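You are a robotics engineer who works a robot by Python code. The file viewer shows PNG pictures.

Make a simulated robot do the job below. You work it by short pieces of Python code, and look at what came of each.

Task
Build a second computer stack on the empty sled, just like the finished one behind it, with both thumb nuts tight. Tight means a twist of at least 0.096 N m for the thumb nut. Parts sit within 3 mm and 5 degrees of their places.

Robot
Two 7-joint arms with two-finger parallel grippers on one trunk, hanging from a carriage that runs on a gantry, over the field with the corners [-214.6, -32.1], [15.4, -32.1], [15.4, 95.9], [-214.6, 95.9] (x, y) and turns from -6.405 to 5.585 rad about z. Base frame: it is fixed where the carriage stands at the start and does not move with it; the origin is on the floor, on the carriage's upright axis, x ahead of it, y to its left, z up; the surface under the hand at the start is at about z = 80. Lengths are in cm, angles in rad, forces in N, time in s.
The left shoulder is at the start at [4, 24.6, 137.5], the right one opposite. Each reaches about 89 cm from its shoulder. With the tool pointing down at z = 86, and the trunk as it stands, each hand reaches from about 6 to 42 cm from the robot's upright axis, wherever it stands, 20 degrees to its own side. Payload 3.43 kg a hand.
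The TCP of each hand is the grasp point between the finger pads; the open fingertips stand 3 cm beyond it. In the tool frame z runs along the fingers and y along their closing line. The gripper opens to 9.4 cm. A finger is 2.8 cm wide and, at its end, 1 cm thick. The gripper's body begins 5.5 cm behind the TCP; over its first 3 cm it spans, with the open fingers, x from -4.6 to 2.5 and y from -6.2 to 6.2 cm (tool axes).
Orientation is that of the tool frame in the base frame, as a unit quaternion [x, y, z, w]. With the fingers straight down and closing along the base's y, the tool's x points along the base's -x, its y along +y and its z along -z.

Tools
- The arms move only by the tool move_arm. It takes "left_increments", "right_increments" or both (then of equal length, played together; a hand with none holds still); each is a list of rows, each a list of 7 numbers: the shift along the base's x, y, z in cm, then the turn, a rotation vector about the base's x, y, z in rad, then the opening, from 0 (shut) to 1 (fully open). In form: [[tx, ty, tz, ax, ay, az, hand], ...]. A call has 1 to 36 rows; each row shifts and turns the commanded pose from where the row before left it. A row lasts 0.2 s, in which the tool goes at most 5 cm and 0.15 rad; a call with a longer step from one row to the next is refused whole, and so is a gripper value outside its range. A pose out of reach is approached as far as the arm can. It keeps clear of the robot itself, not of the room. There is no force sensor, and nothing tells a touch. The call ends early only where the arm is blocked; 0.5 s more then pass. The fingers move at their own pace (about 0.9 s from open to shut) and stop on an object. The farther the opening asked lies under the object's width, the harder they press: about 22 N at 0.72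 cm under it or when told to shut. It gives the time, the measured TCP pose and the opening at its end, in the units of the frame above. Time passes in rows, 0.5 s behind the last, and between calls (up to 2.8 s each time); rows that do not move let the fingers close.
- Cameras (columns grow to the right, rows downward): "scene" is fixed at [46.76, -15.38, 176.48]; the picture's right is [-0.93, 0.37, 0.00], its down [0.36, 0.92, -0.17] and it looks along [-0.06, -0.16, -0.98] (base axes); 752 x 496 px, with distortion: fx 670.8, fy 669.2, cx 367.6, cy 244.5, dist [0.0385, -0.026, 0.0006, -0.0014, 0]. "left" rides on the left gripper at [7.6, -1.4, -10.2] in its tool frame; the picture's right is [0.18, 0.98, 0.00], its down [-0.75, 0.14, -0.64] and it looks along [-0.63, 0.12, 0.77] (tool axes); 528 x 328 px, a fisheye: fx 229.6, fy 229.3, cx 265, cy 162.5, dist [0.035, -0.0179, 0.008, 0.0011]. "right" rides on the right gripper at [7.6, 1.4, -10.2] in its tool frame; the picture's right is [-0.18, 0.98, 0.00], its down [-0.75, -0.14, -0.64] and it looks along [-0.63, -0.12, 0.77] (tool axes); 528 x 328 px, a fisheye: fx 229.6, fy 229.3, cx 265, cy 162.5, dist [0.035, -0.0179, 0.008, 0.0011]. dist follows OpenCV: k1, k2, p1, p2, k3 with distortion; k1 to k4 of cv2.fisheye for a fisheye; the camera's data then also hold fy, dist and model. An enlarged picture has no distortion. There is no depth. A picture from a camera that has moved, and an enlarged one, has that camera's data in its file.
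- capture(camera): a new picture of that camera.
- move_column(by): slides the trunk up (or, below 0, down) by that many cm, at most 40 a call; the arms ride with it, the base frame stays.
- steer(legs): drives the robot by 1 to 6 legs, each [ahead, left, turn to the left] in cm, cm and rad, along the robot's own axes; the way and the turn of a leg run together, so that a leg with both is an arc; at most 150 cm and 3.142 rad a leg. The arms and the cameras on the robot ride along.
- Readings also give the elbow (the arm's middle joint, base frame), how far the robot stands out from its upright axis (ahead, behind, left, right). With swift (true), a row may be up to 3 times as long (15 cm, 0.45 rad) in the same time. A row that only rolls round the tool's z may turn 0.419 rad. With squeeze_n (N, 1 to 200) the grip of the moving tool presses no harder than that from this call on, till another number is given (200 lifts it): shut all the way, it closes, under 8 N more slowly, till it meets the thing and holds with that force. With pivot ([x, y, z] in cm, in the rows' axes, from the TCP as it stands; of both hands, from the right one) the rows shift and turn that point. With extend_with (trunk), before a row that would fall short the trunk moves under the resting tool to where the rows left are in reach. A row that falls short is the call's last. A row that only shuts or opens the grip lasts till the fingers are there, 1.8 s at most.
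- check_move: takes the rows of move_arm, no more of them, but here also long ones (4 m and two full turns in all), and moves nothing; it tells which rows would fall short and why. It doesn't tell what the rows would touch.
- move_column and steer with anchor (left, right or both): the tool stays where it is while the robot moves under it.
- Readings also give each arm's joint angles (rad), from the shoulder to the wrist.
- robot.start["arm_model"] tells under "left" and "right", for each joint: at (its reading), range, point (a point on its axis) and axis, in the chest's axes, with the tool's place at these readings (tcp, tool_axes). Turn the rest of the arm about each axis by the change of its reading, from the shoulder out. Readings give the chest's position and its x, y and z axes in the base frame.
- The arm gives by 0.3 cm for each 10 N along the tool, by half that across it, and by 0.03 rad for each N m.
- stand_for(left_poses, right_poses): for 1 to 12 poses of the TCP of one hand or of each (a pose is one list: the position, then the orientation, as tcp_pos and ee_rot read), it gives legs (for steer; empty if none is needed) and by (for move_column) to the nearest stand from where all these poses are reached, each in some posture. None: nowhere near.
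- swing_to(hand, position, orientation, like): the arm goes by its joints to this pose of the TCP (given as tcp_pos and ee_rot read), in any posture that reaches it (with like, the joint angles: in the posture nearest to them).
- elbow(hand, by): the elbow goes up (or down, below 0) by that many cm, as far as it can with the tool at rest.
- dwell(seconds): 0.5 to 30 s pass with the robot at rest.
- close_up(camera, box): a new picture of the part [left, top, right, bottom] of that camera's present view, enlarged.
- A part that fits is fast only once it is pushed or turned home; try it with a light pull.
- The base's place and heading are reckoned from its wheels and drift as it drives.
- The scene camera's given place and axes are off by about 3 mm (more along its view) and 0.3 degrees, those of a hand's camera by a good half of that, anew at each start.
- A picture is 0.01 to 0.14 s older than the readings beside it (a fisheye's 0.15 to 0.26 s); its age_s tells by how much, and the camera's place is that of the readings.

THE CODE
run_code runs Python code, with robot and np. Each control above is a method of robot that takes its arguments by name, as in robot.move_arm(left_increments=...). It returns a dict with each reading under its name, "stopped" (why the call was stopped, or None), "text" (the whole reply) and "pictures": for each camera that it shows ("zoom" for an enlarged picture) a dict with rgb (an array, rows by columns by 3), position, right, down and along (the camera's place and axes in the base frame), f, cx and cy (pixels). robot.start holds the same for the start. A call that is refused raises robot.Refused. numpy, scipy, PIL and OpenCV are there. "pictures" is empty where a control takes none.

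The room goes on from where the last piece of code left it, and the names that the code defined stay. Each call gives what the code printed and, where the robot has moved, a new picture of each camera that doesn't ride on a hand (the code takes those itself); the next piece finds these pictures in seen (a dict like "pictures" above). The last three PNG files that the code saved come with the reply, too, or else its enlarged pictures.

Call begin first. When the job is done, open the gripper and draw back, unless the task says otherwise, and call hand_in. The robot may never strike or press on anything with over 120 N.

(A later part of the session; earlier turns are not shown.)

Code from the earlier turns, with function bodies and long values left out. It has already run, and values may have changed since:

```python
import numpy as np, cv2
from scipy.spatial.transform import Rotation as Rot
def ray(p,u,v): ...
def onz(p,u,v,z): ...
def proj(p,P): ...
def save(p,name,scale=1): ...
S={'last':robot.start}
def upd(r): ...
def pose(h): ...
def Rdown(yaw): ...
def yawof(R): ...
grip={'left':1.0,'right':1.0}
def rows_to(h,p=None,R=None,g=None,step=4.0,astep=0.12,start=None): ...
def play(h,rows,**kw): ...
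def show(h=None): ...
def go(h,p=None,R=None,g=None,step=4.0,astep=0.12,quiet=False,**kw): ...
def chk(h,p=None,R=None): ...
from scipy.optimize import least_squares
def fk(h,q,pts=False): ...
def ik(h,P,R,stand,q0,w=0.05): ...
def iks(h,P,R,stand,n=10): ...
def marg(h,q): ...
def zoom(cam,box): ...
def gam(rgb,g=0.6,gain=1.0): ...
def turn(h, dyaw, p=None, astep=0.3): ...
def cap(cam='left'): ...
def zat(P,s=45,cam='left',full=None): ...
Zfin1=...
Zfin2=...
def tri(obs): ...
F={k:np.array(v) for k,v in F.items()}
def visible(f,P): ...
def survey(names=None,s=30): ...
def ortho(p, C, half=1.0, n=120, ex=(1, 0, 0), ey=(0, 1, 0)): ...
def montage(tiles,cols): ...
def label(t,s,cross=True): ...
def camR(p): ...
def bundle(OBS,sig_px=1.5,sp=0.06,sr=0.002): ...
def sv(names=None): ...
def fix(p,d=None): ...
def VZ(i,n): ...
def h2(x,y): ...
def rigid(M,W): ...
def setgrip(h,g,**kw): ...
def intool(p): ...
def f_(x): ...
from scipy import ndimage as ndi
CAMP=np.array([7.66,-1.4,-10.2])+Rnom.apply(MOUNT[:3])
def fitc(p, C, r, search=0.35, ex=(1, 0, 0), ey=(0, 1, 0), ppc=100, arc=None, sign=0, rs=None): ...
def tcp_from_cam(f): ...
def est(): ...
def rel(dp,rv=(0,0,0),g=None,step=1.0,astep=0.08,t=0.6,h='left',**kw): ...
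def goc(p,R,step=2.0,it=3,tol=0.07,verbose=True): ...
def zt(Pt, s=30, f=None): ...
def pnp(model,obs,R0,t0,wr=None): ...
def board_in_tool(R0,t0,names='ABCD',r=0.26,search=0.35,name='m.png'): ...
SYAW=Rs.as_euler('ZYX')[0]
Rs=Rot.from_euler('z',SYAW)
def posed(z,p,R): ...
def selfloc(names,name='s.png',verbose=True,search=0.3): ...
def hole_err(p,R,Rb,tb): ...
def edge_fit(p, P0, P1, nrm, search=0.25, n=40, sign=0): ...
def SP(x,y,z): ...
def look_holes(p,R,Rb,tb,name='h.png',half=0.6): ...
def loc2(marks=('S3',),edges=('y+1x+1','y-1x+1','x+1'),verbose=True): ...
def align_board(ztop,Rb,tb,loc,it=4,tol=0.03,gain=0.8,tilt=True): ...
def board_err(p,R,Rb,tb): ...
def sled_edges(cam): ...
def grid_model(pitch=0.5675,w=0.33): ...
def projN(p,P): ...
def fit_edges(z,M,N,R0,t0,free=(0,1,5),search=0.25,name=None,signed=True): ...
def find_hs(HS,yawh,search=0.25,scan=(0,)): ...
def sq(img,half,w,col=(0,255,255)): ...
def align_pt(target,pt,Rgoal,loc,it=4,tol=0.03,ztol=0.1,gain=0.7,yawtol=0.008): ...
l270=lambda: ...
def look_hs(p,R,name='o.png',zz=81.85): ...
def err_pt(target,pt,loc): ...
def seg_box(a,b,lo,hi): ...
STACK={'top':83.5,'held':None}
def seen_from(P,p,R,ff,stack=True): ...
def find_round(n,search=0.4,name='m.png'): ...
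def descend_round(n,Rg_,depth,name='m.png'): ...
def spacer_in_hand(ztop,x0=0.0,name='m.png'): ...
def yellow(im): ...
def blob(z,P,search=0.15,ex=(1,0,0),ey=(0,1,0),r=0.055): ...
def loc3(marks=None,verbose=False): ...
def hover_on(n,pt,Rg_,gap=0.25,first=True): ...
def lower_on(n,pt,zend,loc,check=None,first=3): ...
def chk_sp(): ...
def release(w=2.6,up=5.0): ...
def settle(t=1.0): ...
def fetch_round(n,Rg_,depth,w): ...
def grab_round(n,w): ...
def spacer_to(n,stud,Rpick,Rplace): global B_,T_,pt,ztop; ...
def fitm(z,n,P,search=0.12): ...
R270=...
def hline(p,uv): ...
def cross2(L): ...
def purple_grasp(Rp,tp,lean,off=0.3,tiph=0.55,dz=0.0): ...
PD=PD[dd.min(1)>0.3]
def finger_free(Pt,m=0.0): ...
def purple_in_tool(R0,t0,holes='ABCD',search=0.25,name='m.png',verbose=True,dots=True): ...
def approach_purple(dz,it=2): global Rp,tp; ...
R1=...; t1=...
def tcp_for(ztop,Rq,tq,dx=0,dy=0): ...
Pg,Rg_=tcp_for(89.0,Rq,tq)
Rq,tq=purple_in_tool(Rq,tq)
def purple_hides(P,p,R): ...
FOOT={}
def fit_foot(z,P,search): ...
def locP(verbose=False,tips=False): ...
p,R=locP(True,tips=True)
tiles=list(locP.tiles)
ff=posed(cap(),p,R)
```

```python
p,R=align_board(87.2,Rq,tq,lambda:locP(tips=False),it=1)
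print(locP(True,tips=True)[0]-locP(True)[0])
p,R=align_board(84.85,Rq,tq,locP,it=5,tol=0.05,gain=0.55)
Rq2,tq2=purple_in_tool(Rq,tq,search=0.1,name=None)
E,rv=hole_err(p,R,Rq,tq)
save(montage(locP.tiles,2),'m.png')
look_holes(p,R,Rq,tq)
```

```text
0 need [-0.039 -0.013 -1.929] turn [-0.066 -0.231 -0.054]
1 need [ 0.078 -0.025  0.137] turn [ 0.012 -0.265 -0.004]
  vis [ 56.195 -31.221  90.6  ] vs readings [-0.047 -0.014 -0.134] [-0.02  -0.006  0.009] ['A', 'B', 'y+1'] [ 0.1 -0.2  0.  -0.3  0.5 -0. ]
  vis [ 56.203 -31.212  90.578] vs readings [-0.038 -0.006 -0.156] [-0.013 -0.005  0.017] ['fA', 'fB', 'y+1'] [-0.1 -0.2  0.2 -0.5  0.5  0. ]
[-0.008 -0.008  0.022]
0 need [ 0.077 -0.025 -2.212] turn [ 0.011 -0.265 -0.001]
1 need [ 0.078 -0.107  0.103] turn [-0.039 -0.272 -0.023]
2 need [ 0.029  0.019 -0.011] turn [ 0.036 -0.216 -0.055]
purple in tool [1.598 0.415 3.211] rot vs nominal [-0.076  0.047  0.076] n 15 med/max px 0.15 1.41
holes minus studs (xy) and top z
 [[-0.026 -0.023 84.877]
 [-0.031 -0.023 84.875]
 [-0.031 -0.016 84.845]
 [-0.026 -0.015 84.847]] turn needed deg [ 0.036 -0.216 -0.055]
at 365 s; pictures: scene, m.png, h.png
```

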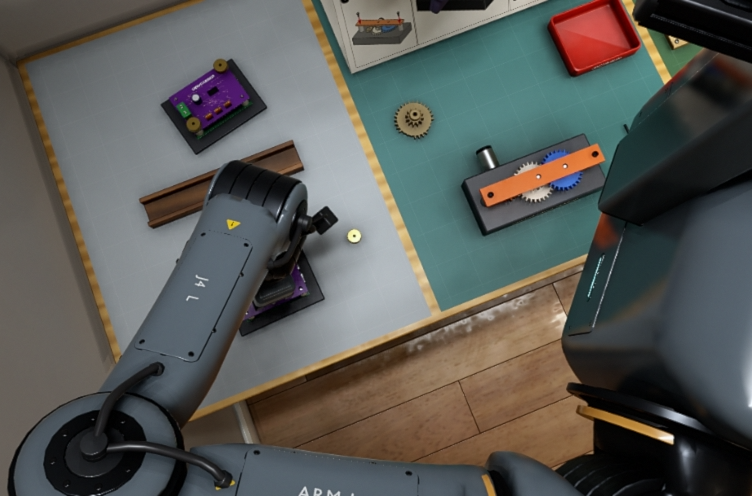

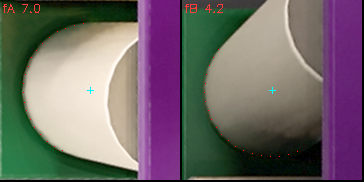

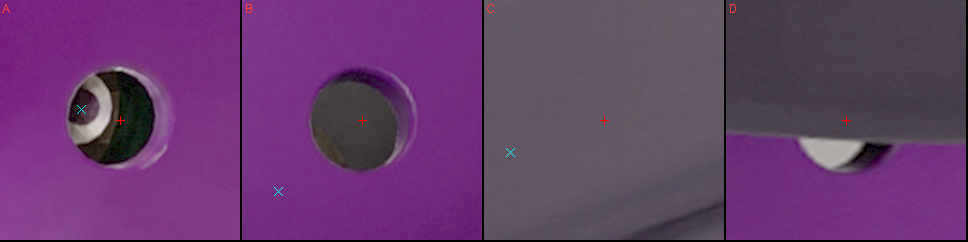

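```python
def purple_state():
    p,R=locP();R1,t1=purple_in_tool(Rq,tq,holes='',search=0.16,name=None,verbose=False)
    d,rv=board_err(p,R,R1,t1);return p,R,R1,t1,d,rv
p,R,R1,t1,d,rv=purple_state();cmd=d[2];print(d,rv)
for k in range(7):
    dz=-0.2;cmd+=dz
    rel([-0.4*d[0],-0.4*d[1],dz],step=0.1,t=0.5)
    p,R,R1,t1,d,rv=purple_state();slip=np.degrees((R1*Rq.inv()).as_rotvec())
    print(k,d,'turn',rv,'lag %.2f'%(d[2]-cmd),'in-hand',t1-tq,slip)
    if d[2]-cmd>0.2 or np.abs(slip).max()>1.0 or d[2]<83.7: break
look_holes(p,R,R1,t1)
save(gam(zt(tq,90)['rgb']),'z.png',1.5)
```

```text
[-0.028 -0.022 84.863] [ 0.074 -0.086  0.037]
0 [-0.026 -0.028 84.692] turn [ 0.081 -0.074  0.085] lag 0.03 in-hand [-0.001 -0.002 -0.002] [ 0.067 -0.135  0.077]
1 [-0.042 -0.08  84.452] turn [-0.069 -0.011  0.011] lag -0.01 in-hand [-0.002 -0.001 -0.001] [ 0.019 -0.165  0.071]
2 [ 0.048 -0.05  84.329] turn [-0.114 -0.04  -0.09 ] lag 0.07 in-hand [-0.002 -0.001  0.   ] [-0.045 -0.214  0.038]
3 [-0.054 -0.02  84.118] turn [ 0.029  0.025 -0.059] lag 0.05 in-hand [-0.002 -0.002  0.   ] [-0.04  -0.213  0.031]
4 [-0.01   0.062 83.802] turn [-0.059 -0.031 -0.08 ] lag -0.06 in-hand [-0.001 -0.003 -0.001] [-0.034 -0.194  0.015]
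5 [-0.007  0.066 83.635] turn [ 0.01   0.042 -0.043] lag -0.03 in-hand [-0.001 -0.004 -0.001] [-0.025 -0.188  0.01 ]
at 373 s; pictures: scene, h.png, z.png
```

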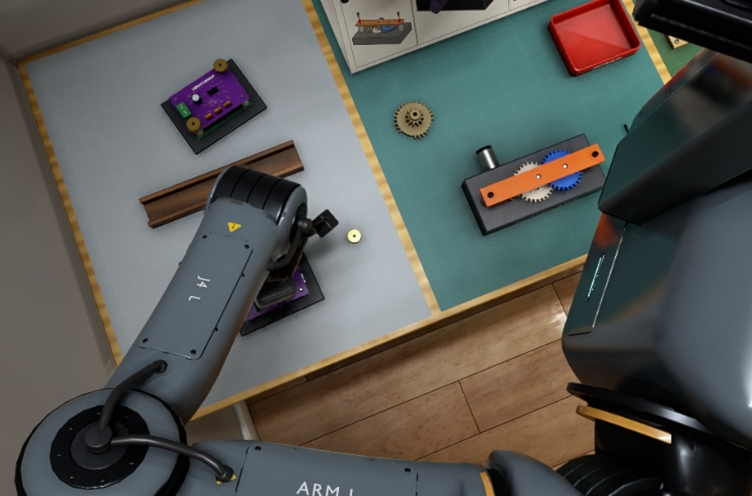

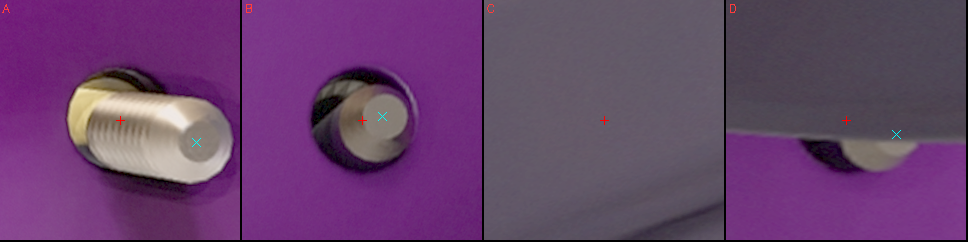

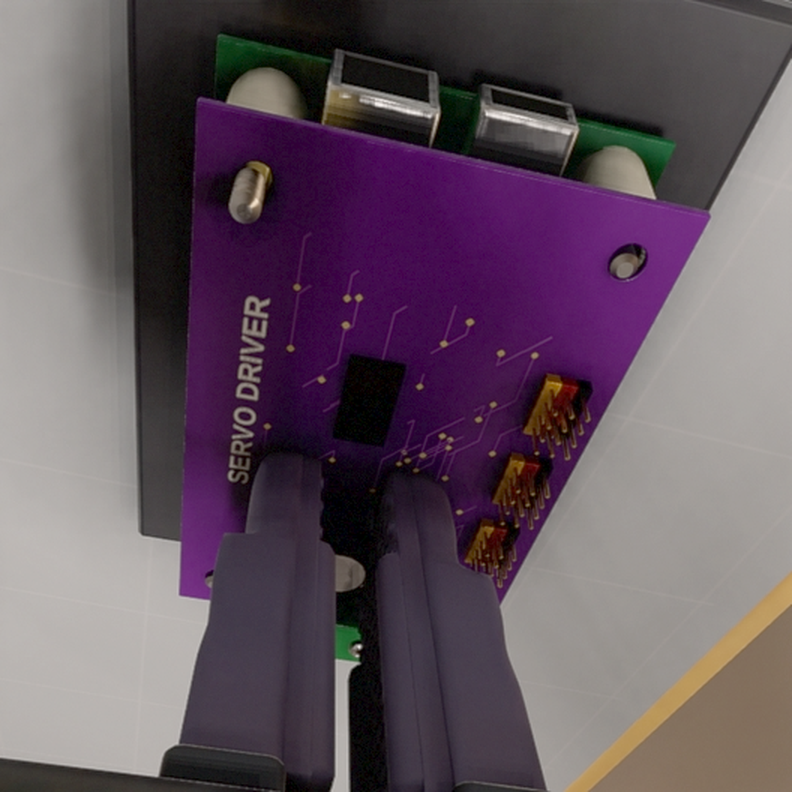

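```python
for dz in (-0.12,-0.15,-0.15):
    rel([0,-0.01,dz],t=0.6);p,R,R1,t1,d,rv=purple_state();print(d,rv,t1-tq,np.degrees((R1*Rq.inv()).as_rotvec()))
rel([0,0,0.3],t=0.6);p,R,R1,t1,d,rv=purple_state();print(d,rv,t1-tq)
setgrip('left',0.23);settle(0.5)
p,R=est();up=-R.apply([0,0,1])
rel(up*2,step=0.5,t=0);rel(up*3,step=1.2);show('left')
setgrip('left',0.6)
p,R=est();rel(SP(0,0,90.5)-p,(Rdown(SYAW+0.3)*R.inv()).as_rotvec(),step=1.5,t=0)
turn('left',np.pi-0.3);settle()
STACK['top']=83.7
p,R=loc3(verbose=True)
Rw,tw=purple_in_tool(R.inv()*Rs,R.inv().apply(SP(0,0,83.61)-p),holes='',search=0.16,name=None)
print('purple on the sled',board_err(p,R,Rw,tw))
ff=posed(cap(),p,R);z=posed(zat(SP(0,0,83.6),75,full=ff),p,R);save(gam(z['rgb']),'z.png',2)
```

```text
[ 0.035  0.021 83.615] [-0.143 -0.045 -0.041] [-0.001 -0.002 -0.006] [-0.128 -0.084  0.037]
[ 0.034  0.021 83.614] [-0.162 -0.074 -0.043] [-0.001 -0.001 -0.007] [-0.138 -0.057  0.035]
[ 0.033  0.022 83.618] [-0.147 -0.047 -0.038] [-0.    -0.001 -0.008] [-0.103 -0.036  0.027]
[ 0.033  0.021 83.619] [-0.134 -0.121 -0.044] [-0.    -0.002 -0.007]
left [ 55.22 -31.37  91.88] yaw 2.91 z [0.258, 0.01, -0.966] w 2.17 q [1.772, 0.321, -2.176, 2.009, -1.199, -0.215, -2.274] elb [64.51, -14.34, 133.4] t 380.8
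left [ 55.42 -30.74  90.48] yaw -176.79 z [0.0, 0.0, -1.0] w 5.68 q [1.545, 0.571, -1.909, 1.925, -1.246, -0.141, 0.564] elb [67.98, -6.73, 126.47] t 385.5
  vis [ 55.436 -30.856  90.469] vs readings [ 0.008 -0.01   0.072] maxres 5.5 ['A', 'C', 'D', 'y+1@-1', 'y+1@4', 'y-1@-1', 'y-1@4'] dropped [] [-0.8  5.5  0.1  0.4  0.6 -0.3 -0.6 -0.4 -0.1  0.1  0.3 -0.6 -0.1  0.3]
purple in tool [0.061 0.028 6.9  ] rot vs nominal [ -23.372    0.221 -178.258] n 17 med/max px 0.13 0.48
purple on the sled (array([-0.04 , -0.011, 83.57 ]), array([-0.172, -0.075, -0.076]))
at 386 s; pictures: scene, z.png
```

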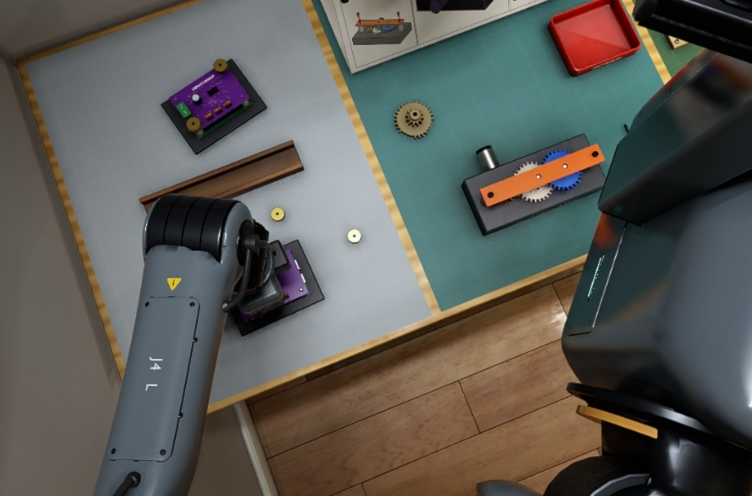

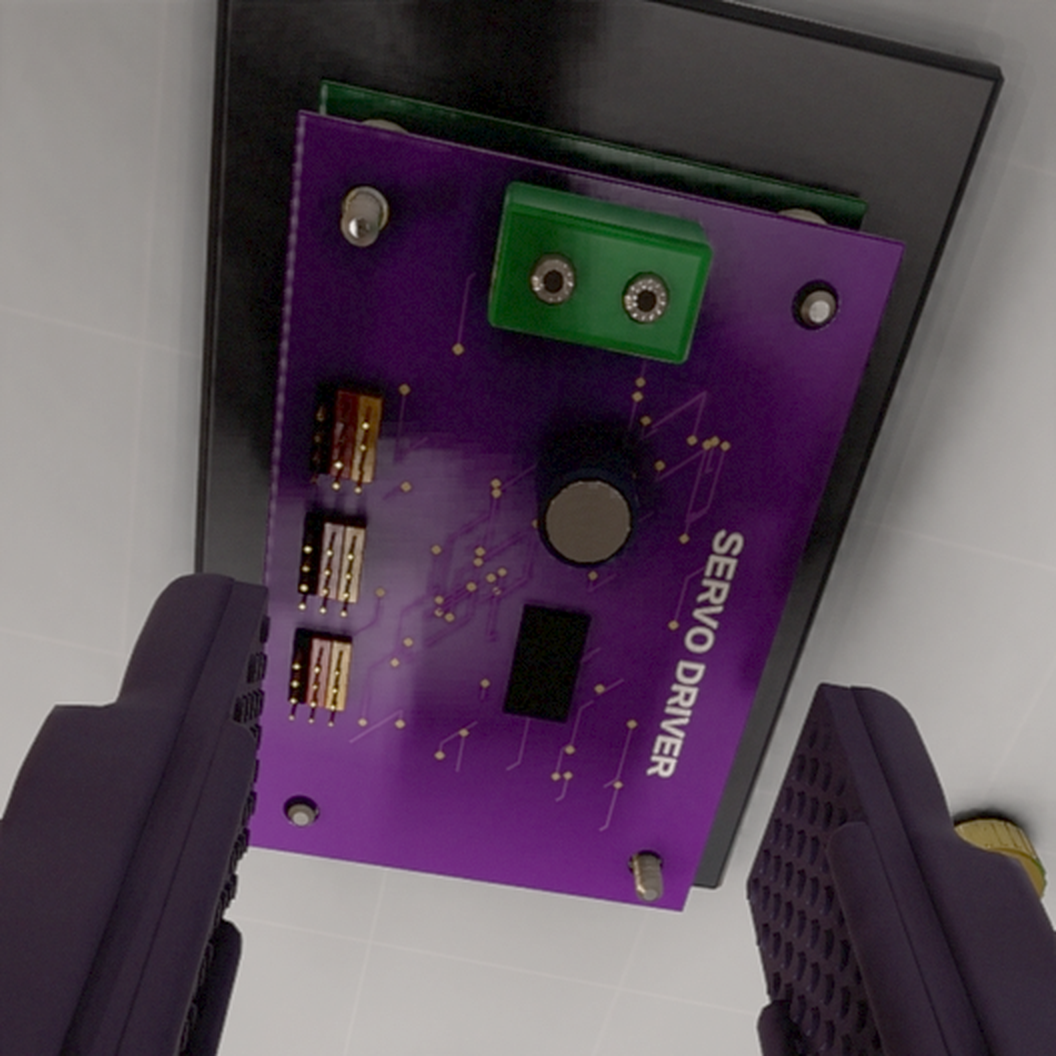

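```python
setgrip('left',0.42)
MARKS=['B','D','C','A','N1','N2']
o=fetch_round('N1',R270,0.35,2.0)
p,R=loc3(verbose=True);print(R.inv().apply(F['N1']-p))
save(gam(zt([0,0,2.8],50)['rgb']),'z.png',1.5)
```

```text
N1 seen at [ 50.886 -40.489  81.202] shift [ 0.041 -0.081  0.   ] score 4.2 in tool [-0.056  0.042  9.085]
N1 seen at [ 50.856 -40.373  81.202] shift [0.011 0.035 0.   ] score 3.0 in tool [-0.04   0.165  3.948]
N1 seen at [ 50.826 -40.385  81.202] shift [-0.019  0.023  0.   ] score 2.9 in tool [-0.024  0.005  2.479]
N1 seen at [ 50.954 -40.485  81.202] shift [ 0.11  -0.077  0.   ] score 2.6 in tool [-0.059  0.05   2.789]
N1 seen at [ 50.82  -40.491  81.202] shift [-0.025 -0.083  0.   ] score 2.9 in tool [ 0.102 -0.014  2.595]
  vis [ 50.878 -40.498  83.795] vs readings [ 0.026  0.09  -0.002] maxres 0.6 ['D', 'A', 'N1', 'y-1@-6', 'y-1@4'] dropped [] 
[ 0.095 -0.014  2.593]
at 397 s; pictures: scene, m.png, z.png
```

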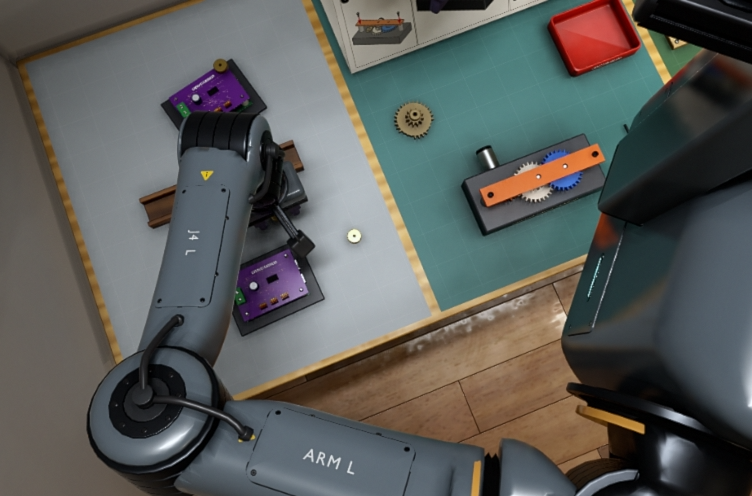

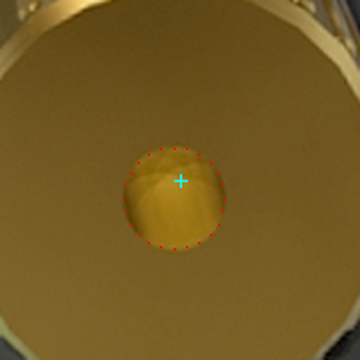

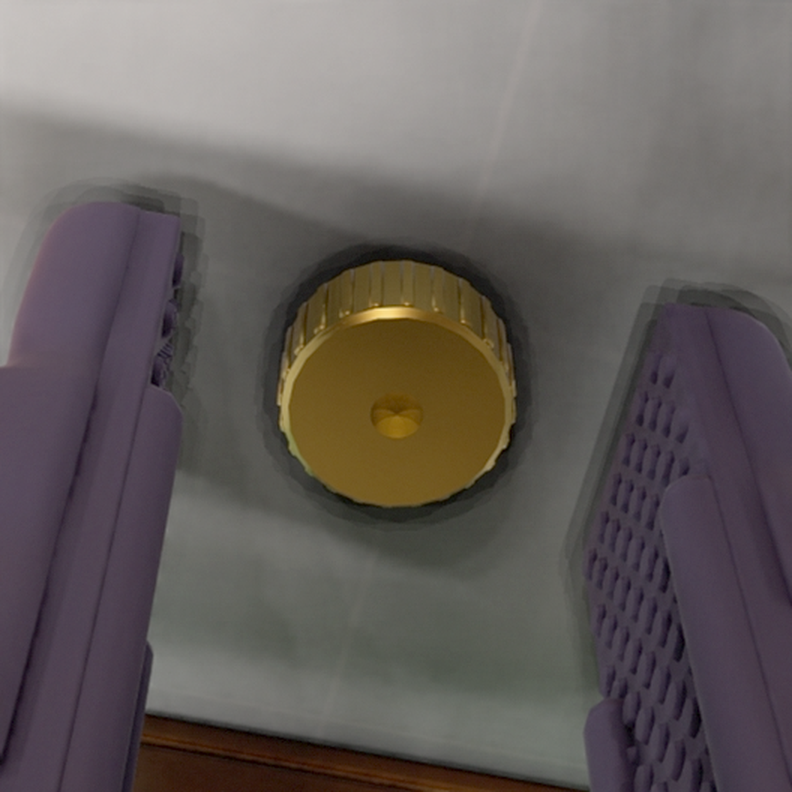

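```python
setgrip('left',0.26);setgrip('left',0.0,squeeze_n=10);settle(1.5);show('left')
MARKS=['B','D','C','A','N1','N2']
p0,R=loc3();cmd=0;print(p0)
for k in range(9):
    rel([0,0,-0.15],t=0.6);cmd+=0.15
    p,R=loc3();print('cmd %.2f actual %.3f deflection %.3f'%(cmd,p0[2]-p[2],cmd-(p0[2]-p[2])),p[:2]-p0[:2],S['last']['left_width'])
    if p0[2]-p[2]>0.33: break
```

```text
left [ 50.93 -40.62  83.75] yaw -87.24 z [-0.006, -0.003, -1.0] w 1.94 q [1.414, 0.227, -1.937, 1.532, -1.159, -0.134, 2.096] elb [62.6, -17.47, 121.89] t 400.1
[ 50.871 -40.507  83.785]
cmd 0.15 actual 0.004 deflection 0.146 [ 0.002 -0.003] 1.94
cmd 0.30 actual 0.081 deflection 0.219 [ 0.006 -0.025] 1.94
cmd 0.45 actual 0.121 deflection 0.329 [ 0.003 -0.035] 1.94
cmd 0.60 actual 0.230 deflection 0.370 [ 0.005 -0.039] 1.93
cmd 0.75 actual 0.360 deflection 0.390 [ 0.012 -0.07 ] 1.94
at 405 s; pictures: scene, 2210_zoom.png, 2211_zoom.png, 2212_zoom.png
```

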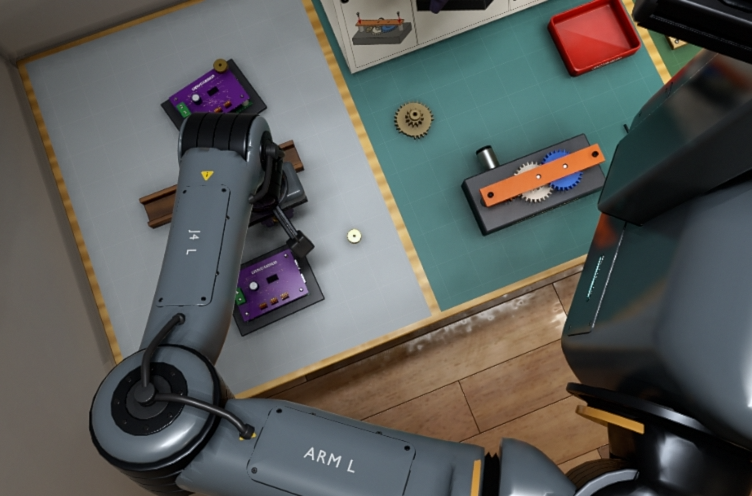

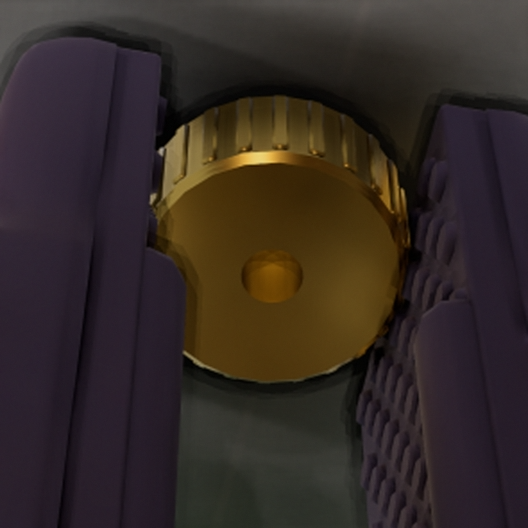

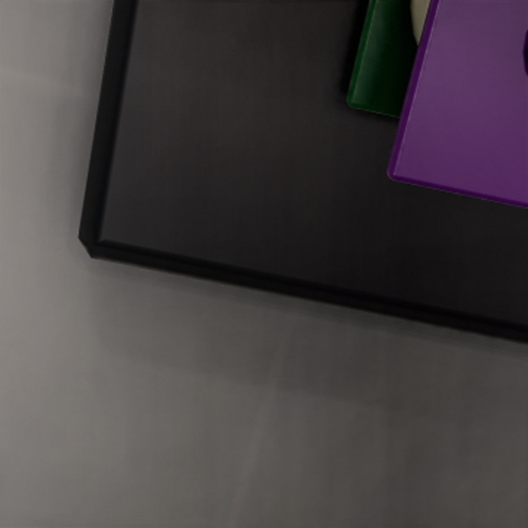

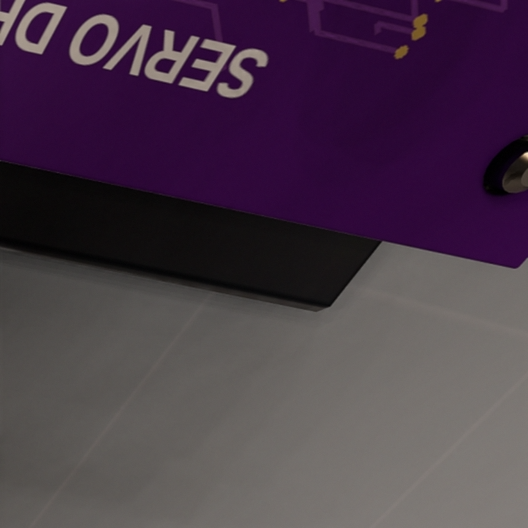

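```python
rel([0,0,0.3],t=0.5);setgrip('left',0.0,squeeze_n=17);settle(0.8)
p,R=loc3(verbose=True);t_=R.inv().apply(F['N1']-p);print(t_);ztop=t_[2];MARKS.remove('N1')
rel([0,0,1],step=0.4,t=0);rel([0,0,6],step=1.5);show('left')
def nut_in_hand(ztop,x0=0.0,name='m.png',verbose=True):
    z=zt([x0,0,ztop+0.3],32)
    H,b1,t1=fitc(z,[x0,0,ztop],0.225,0.25,[1,0,0],[0,-1,0])
    B_,b2,t2=fitc(z,[x0,0,ztop+0.88],0.99,0.25,[1,0,0],[0,-1,0],arc=(-1.0,1.0))
    if name: save(montage([cv2.resize(t,(360,360)) for t in (t1,t2)],2),name)
    if verbose: print('hole',H,'%.1f'%b1,'knurl foot',B_,'%.1f'%b2)
    return H,B_
H,B_=nut_in_hand(ztop,t_[0])
def locD(verbose=False,search=0.2):
    p0,R0=est();Rw,tw=R0.inv()*Rs,R0.inv().apply(PBOARD-p0);f=cap()
    cs_=([-2,1.1,0],[-2,-1.3,0],[0.9,1.2,0],[0.8,-1.4,0],[2.5,1,0]);zd={}
    blob.kind='p';x=np.zeros(6);ff=posed(f,p0,R0);cb=Rs.inv().apply(ff['position']-PBOARD)
    use=[]
    for q in PD:
        Q=PBOARD+Rs.apply(q)
        if not seen_from(Q,p0,R0,ff,stack=False): continue
        if any(seg_box(cb,q,*b) for b in PBOX): continue
        k=int(np.argmin([np.linalg.norm(q-c) for c in np.array(cs_)]))
        if k not in zd: zd[k]=zat(PBOARD+Rs.apply(cs_[k]),36,full=ff)
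        use.append((Q,k))
    p,R=p0,R0
    for it in range(2):
        obs=[]
        for Q,k in use:
            z=posed(zd[k],p,R)
            if np.abs(proj(z,Q)-264).max()>245: continue
            Q2,b=blob(z,Q,search if it==0 else 0.07)
            if b>5: obs.append((Q,k,proj(z,Q2)))
        def f_(x):
            R=Rot.from_rotvec(x[3:])*R0;zz={k:posed(zd[k],p0+x[:3],R) for k in zd}
            return np.r_[np.concatenate([(onz(zz[k],*uv,Q[2])-Q)[:2] for Q,k,uv in obs])/0.008,x[:3]/0.1,x[3:]/0.0015]
        s=least_squares(f_,np.zeros(6),loss='soft_l1');p=p0+s.x[:3];R=Rot.from_rotvec(s.x[3:])*R0
    md=np.median(np.abs(s.fun[:-6]))
    if verbose or md>1.2 or len(obs)<5: print('  dots',p,'vs readings',s.x[:3],np.degrees(s.x[3:]),len(obs),'med %.1f'%md)
    return p,R
PBOARD=SP(0,0,83.61)
PBOX=[((0.85,-1.15,0),(2.35,0.35,1.55)),((3.3,-1.2,0),(4.7,1.2,1.4)),((-2.2,2.05,0),(2.3,3.1,1.0))]
STACK['held']=((-1.05,-1.05,2.0),(1.2,1.05,3.6))
pt=H+[0,0,1.3]
goc(F['A']+[0,0,2.6+pt[2]],R270,step=2,it=1)
p,R=locD(True)
z=posed(zt(R.inv().apply(F['A']-p),30),p,R);P,b,t=fitc(z,F['A'],0.1,0.15);print('stud seen off by',P-F['A'],'%.1f'%b)
save(np.hstack([gam(z['rgb']),cv2.resize(t,(528,528))]),'z.png')
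```

```text
vis [ 50.978 -40.392  83.5  ] vs readings [-0.007  0.074  0.048] maxres 0.7 ['D', 'A', 'y-1@-6', 'y-1@4'] dropped [] 
[-0.006 -0.121  2.299]
left [ 50.96 -40.59  90.35] yaw -87.24 z [-0.006, -0.003, -1.0] w 1.9 q [1.508, 0.269, -1.848, 1.648, -1.278, -0.08, 2.168] elb [63.64, -16.38, 125.25] t 410.0
hole [0.117 0.018 2.299] 3.3 knurl foot [0.148 0.016 3.179] 3.8
at [ 51.867 -33.468  90.64 ] err [0.188 0.2   0.055] rot err deg [ 0.161 -0.371  0.231]
  dots [ 51.792 -33.457  90.672] vs readings [-0.075  0.011  0.032] [-0.004 -0.023  0.022] 17 med 0.2
stud seen off by [-0.008 -0.004  0.   ] 4.3
at 412 s; pictures: scene, m.png, z.png
```

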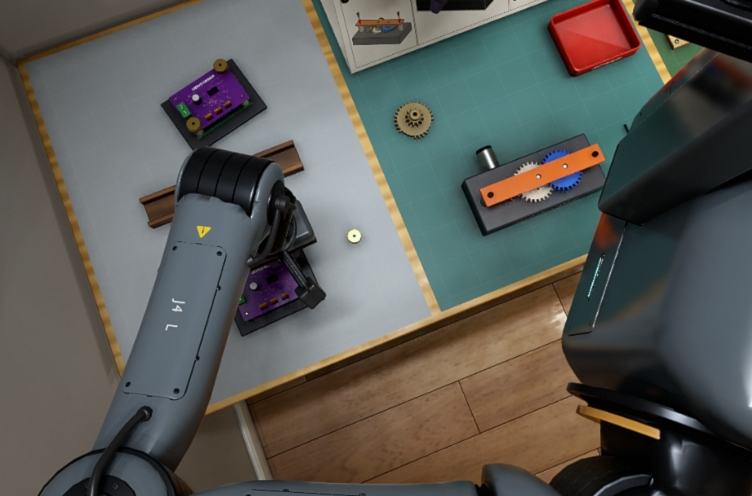

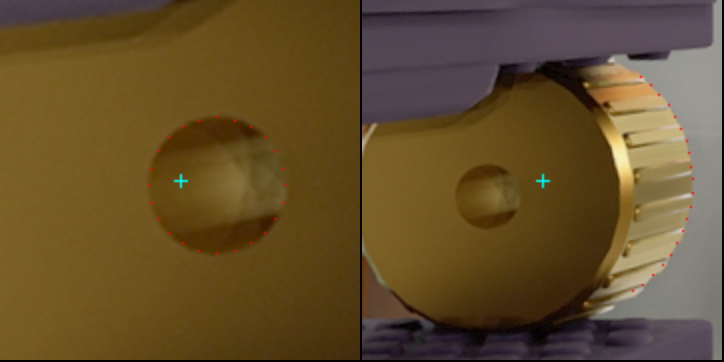

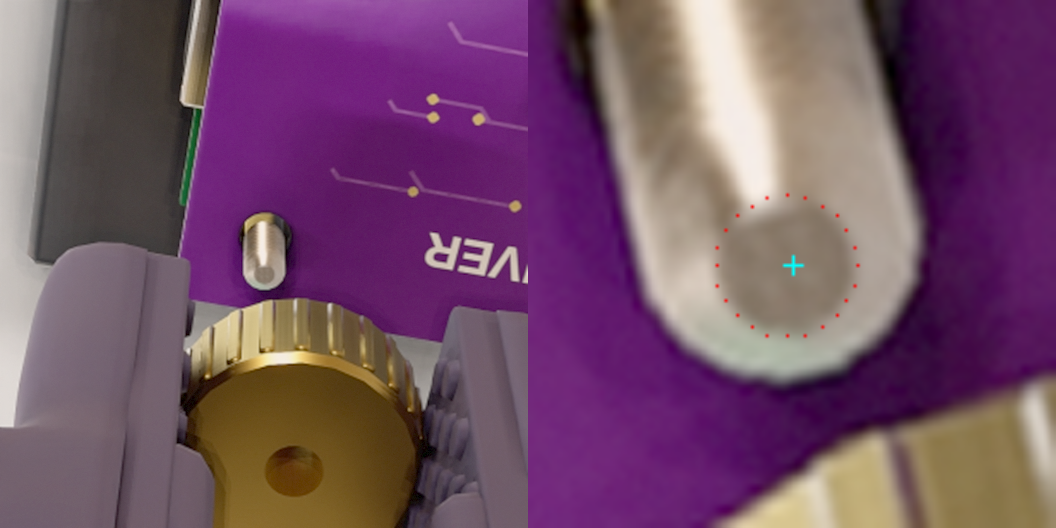

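```python
pt=np.array([0.14,0.016,2.26+1.3]);ztop=2.26
p,R=align_pt(F['A']+[0,0,0.25],pt,R270,locD,it=6,tol=0.04,ztol=0.12,gain=0.55,yawtol=0.05)
AX=np.array([F['A'][0],F['A'][1],0])
e=p+R.apply(pt)-AX;cmd=e[2];H0,_=nut_in_hand(ztop,0.14,None)
for k in range(8):
    rel([-0.4*e[0],-0.4*e[1],-0.13],t=0.5);cmd-=0.13
    p,R=locD();e=p+R.apply(pt)-AX;H,B2=nut_in_hand(ztop,0.14,None,False);print(k,e,'lag %.2f'%(e[2]-cmd),(H-H0)[:2])
    if e[2]-cmd>0.2: break
save(gam(zt([0.5,0,ztop+1],45)['rgb']),'z.png',1.5)
```

```text
0 need [-0.146 -0.361 -2.477] turn [-0.157  0.394 -0.253]
1 need [0.104 0.02  0.127] turn [-0.162  0.402 -0.261]
2 need [ 0.017  0.153 -0.014] turn [-0.164  0.424 -0.274]
3 need [-0.038  0.064  0.022] turn [-0.196  0.441 -0.267]
4 need [ 0.058  0.023 -0.083] turn [-0.182  0.408 -0.253]
5 need [ 0.013 -0.072 -0.063] turn [-0.191  0.418 -0.27 ]
6 need [-0.069 -0.039 -0.161] turn [-0.192  0.407 -0.247]
hole [0.144 0.01  2.26 ] 4.2 knurl foot [0.17  0.006 3.14 ] 5.4
0 [ 0.077  0.04  84.57 ] lag -0.10 [0. 0.]
1 [ 0.077  0.045 84.477] lag -0.06 [0.    0.002]
2 [ 0.072  0.046 84.266] lag -0.14 [0. 0.]
3 [ 0.041  0.006 84.197] lag -0.08 [0. 0.]
4 [-0.015  0.01  84.082] lag -0.07 [-0.008  0.002]
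5 [ 0.008 -0.026 83.953] lag -0.06 [-0.004  0.004]
6 [ 0.008 -0.026 83.952] lag 0.06 [-0.004  0.004]
7 [ 0.01  -0.03  83.921] lag 0.16 [-0.016  0.008]
at 427 s; pictures: scene, z.png
```

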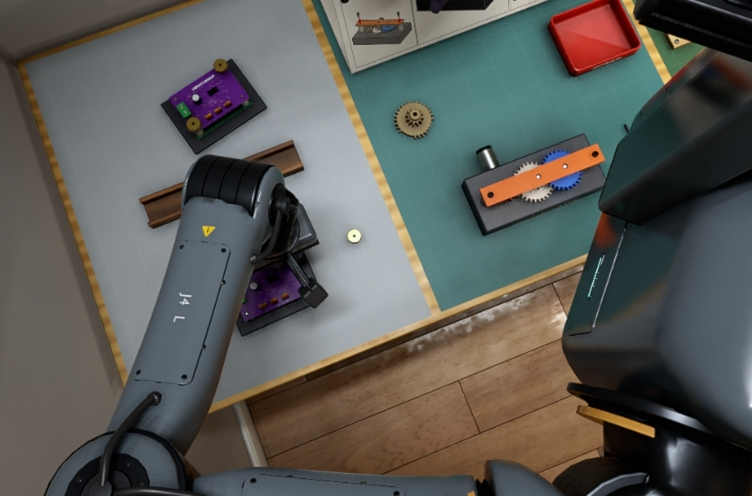

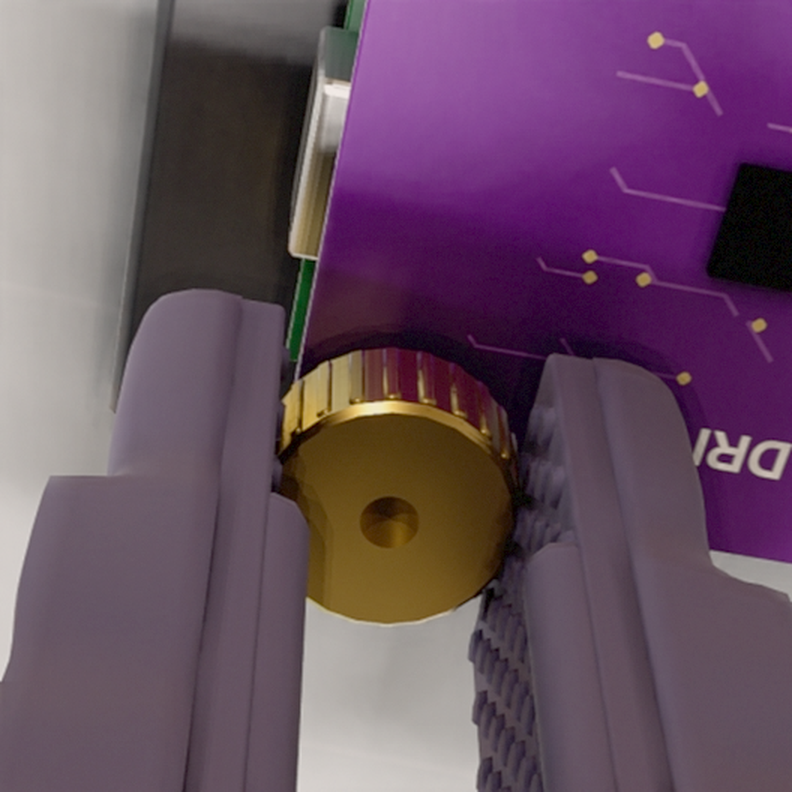

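```python
def knurl(Ht,z=None):
    # brightness profile round the nut's side, in the tool frame
    z=zt(Ht+[0.5,0,0.4],32) if z is None else z
    a=np.radians(np.arange(-45,45.1,0.25));hs=np.linspace(0.25,0.7,10)
    P=np.array([[Ht[0]+np.cos(t),Ht[1]+np.sin(t),Ht[2]+h] for h in hs for t in a]);uv=projN(z,P)
    g=gam(z['rgb']).astype(np.float32).mean(2);v=np.log(10+ndi.map_coordinates(g,[uv[:,1],uv[:,0]],order=1)).reshape(len(hs),-1).mean(0)
    v=ndi.gaussian_filter1d(v,1.5)-ndi.gaussian_filter1d(v,8);v=np.maximum(-v,0)
    return a,v
def phase(Ht,N=24):
    a,v=knurl(Ht);c=(v*np.hanning(len(v))*np.exp(1j*N*a)).sum()/(v*np.hanning(len(v))).sum();return np.degrees(np.angle(c))/N,abs(c)
H,_=nut_in_hand(ztop,0.14,None)
a,v=knurl(H);print([(N,round(abs((v*np.hanning(len(v))*np.exp(1j*N*a)).sum()/(v*np.hanning(len(v))).sum()),2)) for N in range(16,52,2)])
def twist(deg,ptool,dz=0.0,dxy=(0,0),astep=0.13,t=0.5,**kw):
    p,R=pose('left');piv=R.apply(ptool);n=int(np.ceil(abs(np.radians(deg))/astep))
    r=play('left',[[float(dxy[0]/n),float(dxy[1]/n),float(dz/n),0,0,float(np.radians(deg)/n),grip['left']]]*n,pivot=[float(x) for x in piv],**kw)
    if t: settle(t)
    return r
p,R=pose('left');play('left',[[0,0,0.06,float(np.radians(-0.12)),float(np.radians(0.3)),0,0.0]],pivot=[float(x) for x in R.apply(pt)]);settle()
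def state(loc=locD):
    p,R=loc();H,_=nut_in_hand(ztop,0.14,None,False);e=p+R.apply(pt)-AX
    print('yaw %.1f'%np.degrees(yawof(R)),'nut',e,'hole',H[:2],'phase %.1f (%.2f)'%phase(H),'tilt',np.round(R.apply([0,0,1])[:2],3),'q7',S['last']['left_joint angles'][6]);return p,R,e
p,R,e=state()
for k in range(2):
    twist(-40,pt,-0.01);p,R,e=state()
save(gam(zt([0.5,0,ztop+1],70)['rgb']),'z.png',1.5)
```

```text
hole [0.126 0.018 2.26 ] 3.8 knurl foot [0.15  0.006 3.14 ] 5.2
[(16, np.float64(0.1)), (18, np.float64(0.13)), (20, np.float64(0.18)), (22, np.float64(0.19)), (24, np.float64(0.16)), (26, np.float64(0.15)), (28, np.float64(0.18)), (30, np.float64(0.16)), (32, np.float64(0.1)), (34, np.float64(0.04)), (36, np.float64(0.01)), (38, np.float64(0.03)), (40, np.float64(0.05)), (42, np.float64(0.04)), (44, np.float64(0.04)), (46, np.float64(0.13)), (48, np.float64(0.21)), (50, np.float64(0.23))]
yaw -86.6 nut [ 0.005 -0.038 83.918] hole [0.122 0.018] phase -1.7 (0.06) tilt [ 0.004 -0.003] q7 2.211
yaw -126.7 nut [-0.013 -0.04  83.894] hole [0.116 0.018] phase -3.4 (0.24) tilt [-0.001  0.   ] q7 1.534
yaw -166.8 nut [-0.024 -0.024 83.879] hole [0.108 0.028] phase 0.5 (0.03) tilt [-0.001 -0.001] q7 0.878
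at 432 s; pictures: scene, z.png
```

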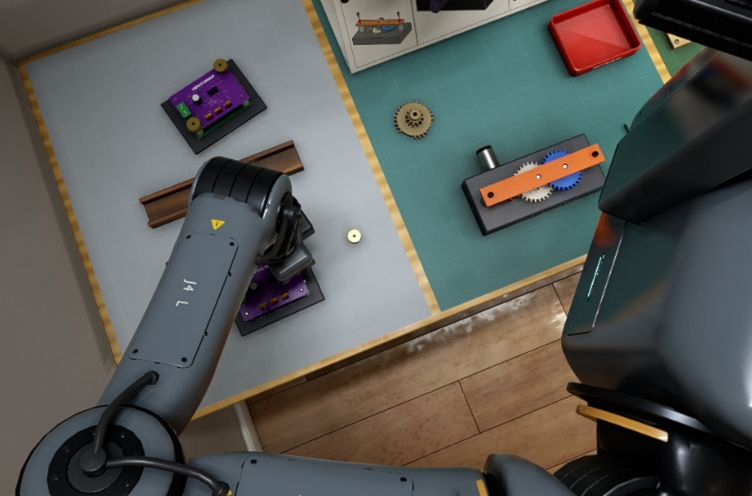

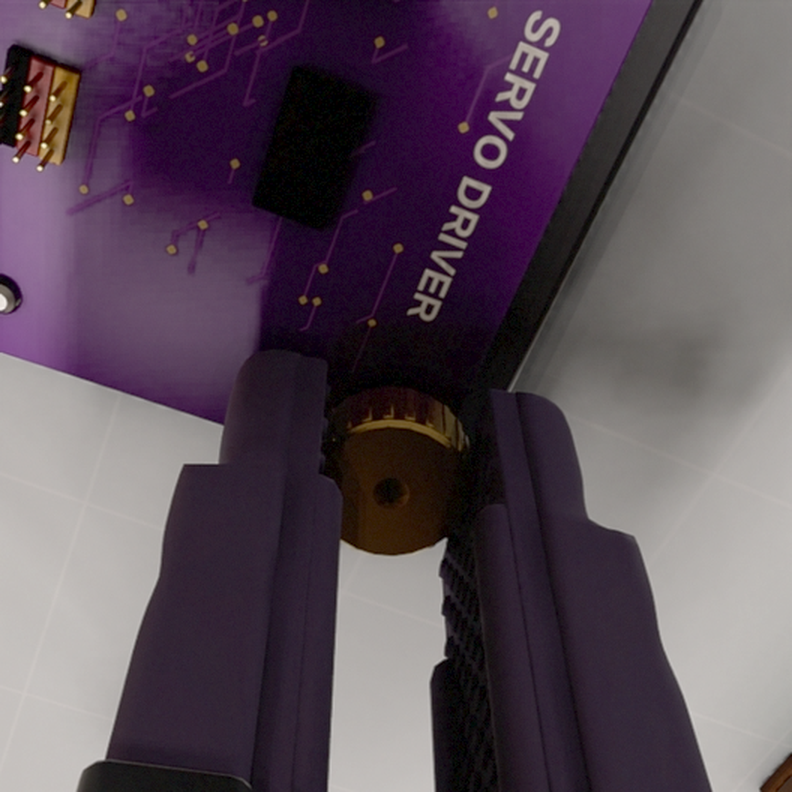

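```python
STRIPS=[]
def strip(Ht,txt=''):
    z=zt(Ht+[0.5,0,0.4],30);a=np.radians(np.linspace(-60,60,600));hs=np.linspace(-0.05,0.6,50)
    A,Hh=np.meshgrid(a,hs);P=np.stack([Ht[0]+np.cos(A),Ht[1]+np.sin(A),Ht[2]+Hh],-1).reshape(-1,3);uv=projN(z,P).reshape(50,600,2).astype(np.float32)
    im=cv2.remap(np.ascontiguousarray(z['rgb']),uv[...,0],uv[...,1],cv2.INTER_CUBIC).astype(np.float32)
    im=gam(np.clip(im*200/np.percentile(im[:,100:500],97),0,255),0.6);im=np.ascontiguousarray(im)
    cv2.putText(im,txt,(2,12),cv2.FONT_HERSHEY_SIMPLEX,0.42,(0,255,255),1);im[:6,300]=(255,0,0);STRIPS.append(im);return im
def state(loc=locD,x0=0.14):
    p,R=loc();H,_=nut_in_hand(ztop,x0,None,False);e=p+R.apply(pt)-AX;Hw=p+R.apply(H)
    # height of the nut's top, from where the ray through its hole passes the stud's axis
    o=p+R.apply(CAMP);d=Hw-o;s=((AX-o)[:2]@d[:2])/(d[:2]@d[:2]);top=(o+s*d)[2]
    y=np.degrees(yawof(R));strip(H,'%.0f'%y)
    print('yaw %.1f'%y,'grip point',e,'hole',H[:2],'nut top %.3f'%top,'q7',S['last']['left_joint angles'][6]);return p,R,e,top
p,R,e,top=state()
for k in range(5):
    twist(-40,pt,0.0);p,R,e,top=state()
save(montage(STRIPS,1),'m.png')
save(gam(zt([0.5,0,ztop+1],70)['rgb']),'z.png',1.5)
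```

```text
yaw -166.8 grip point [-0.024 -0.024 83.879] hole [0.108 0.028] nut top 85.283 q7 0.878
yaw 153.2 grip point [-0.017 -0.016 83.872] hole [0.098 0.024] nut top 85.262 q7 0.201
yaw 113.2 grip point [ 0.007 -0.057 83.749] hole [-0.029  0.034] nut top 85.229 q7 -0.51
  dots [ 51.699 -33.537  87.31 ] vs readings [ 0.058 -0.135 -0.044] [-0.003 -0.002  0.007] 2 med 0.7
yaw 73.0 grip point [-0.048  0.008 83.75 ] hole [-0.039  0.038] nut top 85.335 q7 -1.196
  dots [ 51.696 -33.59   87.269] vs readings [ 0.002 -0.083 -0.054] [-0.005  0.002  0.007] 2 med 0.6
yaw 32.7 grip point [-0.119  0.029 83.709] hole [-0.045  0.042] nut top 85.200 q7 -1.911
Traceback (most recent call last):
  File "code83", line 17, in <module>
    twist(-40,pt,0.0);p,R,e,top=state()
                                ~~~~~^^
  File "code83", line 10, in state
    p,R=loc();H,_=nut_in_hand(ztop,x0,None,False);e=p+R.apply(pt)-AX;Hw=p+R.apply(H)
        ~~~^^
  File "code80", line 36, in locD
    s=least_squares(f_,np.zeros(6),loss='soft_l1');p=p0+s.x[:3];R=Rot.from_rotvec(s.x[3:])*R0
  File "code80", line 35, in f_
    return np.r_[np.concatenate([(onz(zz[k],*uv,Q[2])-Q)[:2] for Q,k,uv in obs])/0.008,x[:3]/0.1,x[3:]/0.0015]
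                 ~~~~~~~~~~~~~~^^^^^^^^^^^^^^^^^^^^^^^^^^^^^^^^^^^^^^^^^^^^^^^^^
ValueError: need at least one array to concatenate
at 442 s; pictures: scene, 2491_zoom.png, 2493_zoom.png, 2495_zoom.png
```

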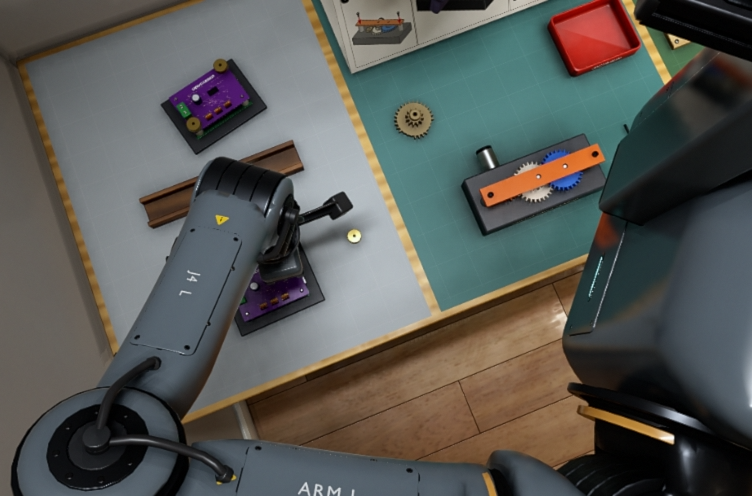

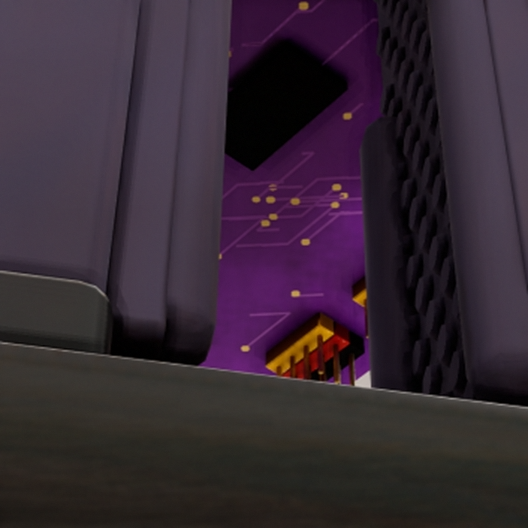

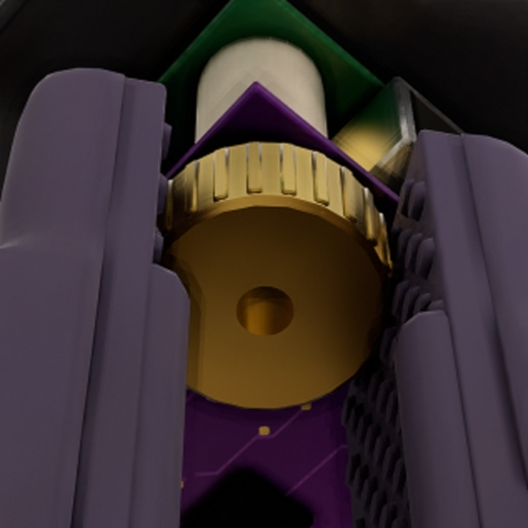

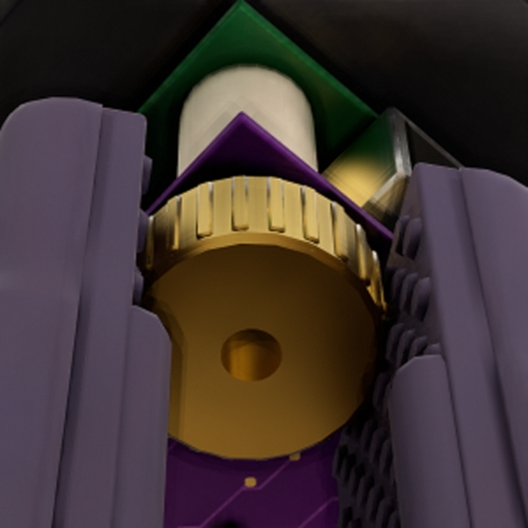

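```python
H,_=nut_in_hand(ztop,0.0,None);strip(H,'-7');show('left')
save(montage(STRIPS,1),'m.png')
a,b=fix(Zfin1),fix(Zfin2)
def fl(x,y): return h2(1055-x,1055-y)
T2={}
for n,u,v in (('nutC',(240,341),(191,353)),('nutA',(807,238),(812,386)),('pC',(149,481),(79,485)),('pB',(970,549),(961,659)),('gC',(122,674),(33,703)),('gB',(943,727),(937,888)),('studB',(889,492),(871,597))):
    T2[n],e=tri([(a,*fl(*u)),(b,*fl(*v))]);print(n,T2[n],np.round(e,3))
Mf=[[4.8,3.4,2.16],[-4.8,3.4,2.16],[4.8,3.4,0],[-4.8,3.4,0]]
c=fix(Zfin2)
Rf,tf,e=pnp([np.array(m_,float) for m_ in Mf],[(c,fl(*v)) for v in ((79,485),(961,659),(33,703),(937,888))],Rot.from_euler('z',0.2),np.array([54,-60,81.45]),wr=np.array([2000,2000,0]));print(Rf.as_euler('ZYX',degrees=True),tf,e)
for n,uv,ax in (('C',(191,353),(4,2.6)),('A',(812,386),(-4,-2.6))):
    o=Rf.inv().apply(c['position']-tf);d=Rf.inv().apply(ray(c,*fl(*uv)));s=((np.array(ax)-o[:2])@d[:2])/(d[:2]@d[:2]);print(n,o+s*d-[0,0,2.16])
```

```text
hole [-0.05   0.038  2.26 ] 4.8 knurl foot [0.002 0.03  3.14 ] 7.6
left [ 51.7  -33.6   87.21] yaw -7.22 z [0.006, 0.002, -1.0] w 1.84 q [1.703, 0.309, -2.234, 1.874, -0.944, -0.054, -2.587] elb [64.54, -14.66, 131.02] t 442.1
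nutC [ 57.426 -57.003  84.937] [0.049 0.049]
nutA [ 50.656 -64.991  84.791] [0.067 0.067]
pC [ 58.033 -56.092  83.512] [0.084 0.084]
pB [ 48.341 -58.811  83.378] [0.01 0.01]
gC [ 58.049 -56.113  81.224] [0.094 0.094]
gB [ 48.337 -59.031  81.   ] [0.022 0.022]
studB [ 49.366 -59.374  83.61 ] [0.028 0.028]
[14.477 -0.001  0.   ] [ 53.888 -59.771  81.548] 0.3829288878742556
C [4.008 2.602 1.377]
A [-4.064 -2.588  1.34 ]
at 442 s; pictures: m.png
```

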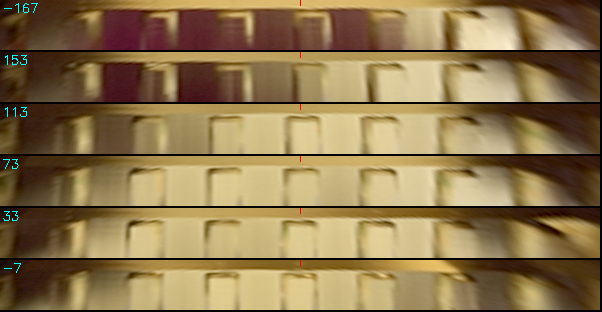

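```python
def back_to(yaw_deg,dyaw_deg,w=3.1,ptool=(0,0,3)):
    setgrip('left',w/9.4);settle(0.5)
    twist(dyaw_deg,np.array(ptool,float),astep=0.15)
def nut_top(p,R,ax,guess,name=None):
    z=posed(zt(R.inv().apply(ax+[0,0,guess]-p),30),p,R)
    Q,b,t=fitc(z,ax+[0,0,guess],0.225,0.25);o=z['position'];d=Q-o;s=((ax-o)[:2]@d[:2])/(d[:2]@d[:2]);W=o+s*d
    if name: save(np.hstack([gam(z['rgb']),cv2.resize(t,(528,528))]),name)
    return W[2],np.linalg.norm((W-ax)[:2])
setgrip('left',3.1/9.4);settle(0.5);show('left')
twist(190,np.array([0.05,0,3]),astep=0.15)
p,R=locD(True);print('yaw',np.degrees(yawof(R)),'axis in tool',R.inv().apply(AX+[0,0,84.5]-p),'top',nut_top(p,R,AX,85.2))
twist(120,np.array([0.05,0,3]),astep=0.15)
p,R=locD(True);print('yaw',np.degrees(yawof(R)),'axis in tool',R.inv().apply(AX+[0,0,84.5]-p),'top',nut_top(p,R,AX,85.2,'z.png'));show('left')
```

```text
left [ 51.96 -33.62  87.27] yaw -7.22 z [0.004, 0.002, -1.0] w 3.1 q [1.702, 0.309, -2.234, 1.874, -0.942, -0.054, -2.588] elb [64.66, -14.58, 131.03] t 443.4
  dots [ 51.791 -33.784  87.271] vs readings [ 0.051 -0.222 -0.001] [ 0.033 -0.009  0.677] 19 med 0.2
yaw -176.27080017663025 axis in tool [-0.105 -0.125  2.77 ] top (np.float64(85.24121072395798), np.float64(0.01625798676616452))
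  dots [ 51.818 -33.86   87.222] vs readings [ 0.1   -0.038 -0.076] [-0.017  0.041  0.659] 11 med 0.1
yaw -56.37243846822816 axis in tool [ 0.237 -0.018  2.722] top (np.float64(85.23420462918648), np.float64(0.01860556813708384))
left [ 51.76 -33.77  87.31] yaw -57.07 z [0.004, 0.003, -1.0] w 3.1 q [1.395, 0.449, -1.819, 1.82, -1.297, -0.236, 2.681] elb [66.14, -10.61, 122.24] t 452.7
at 453 s; pictures: scene, z.png
```

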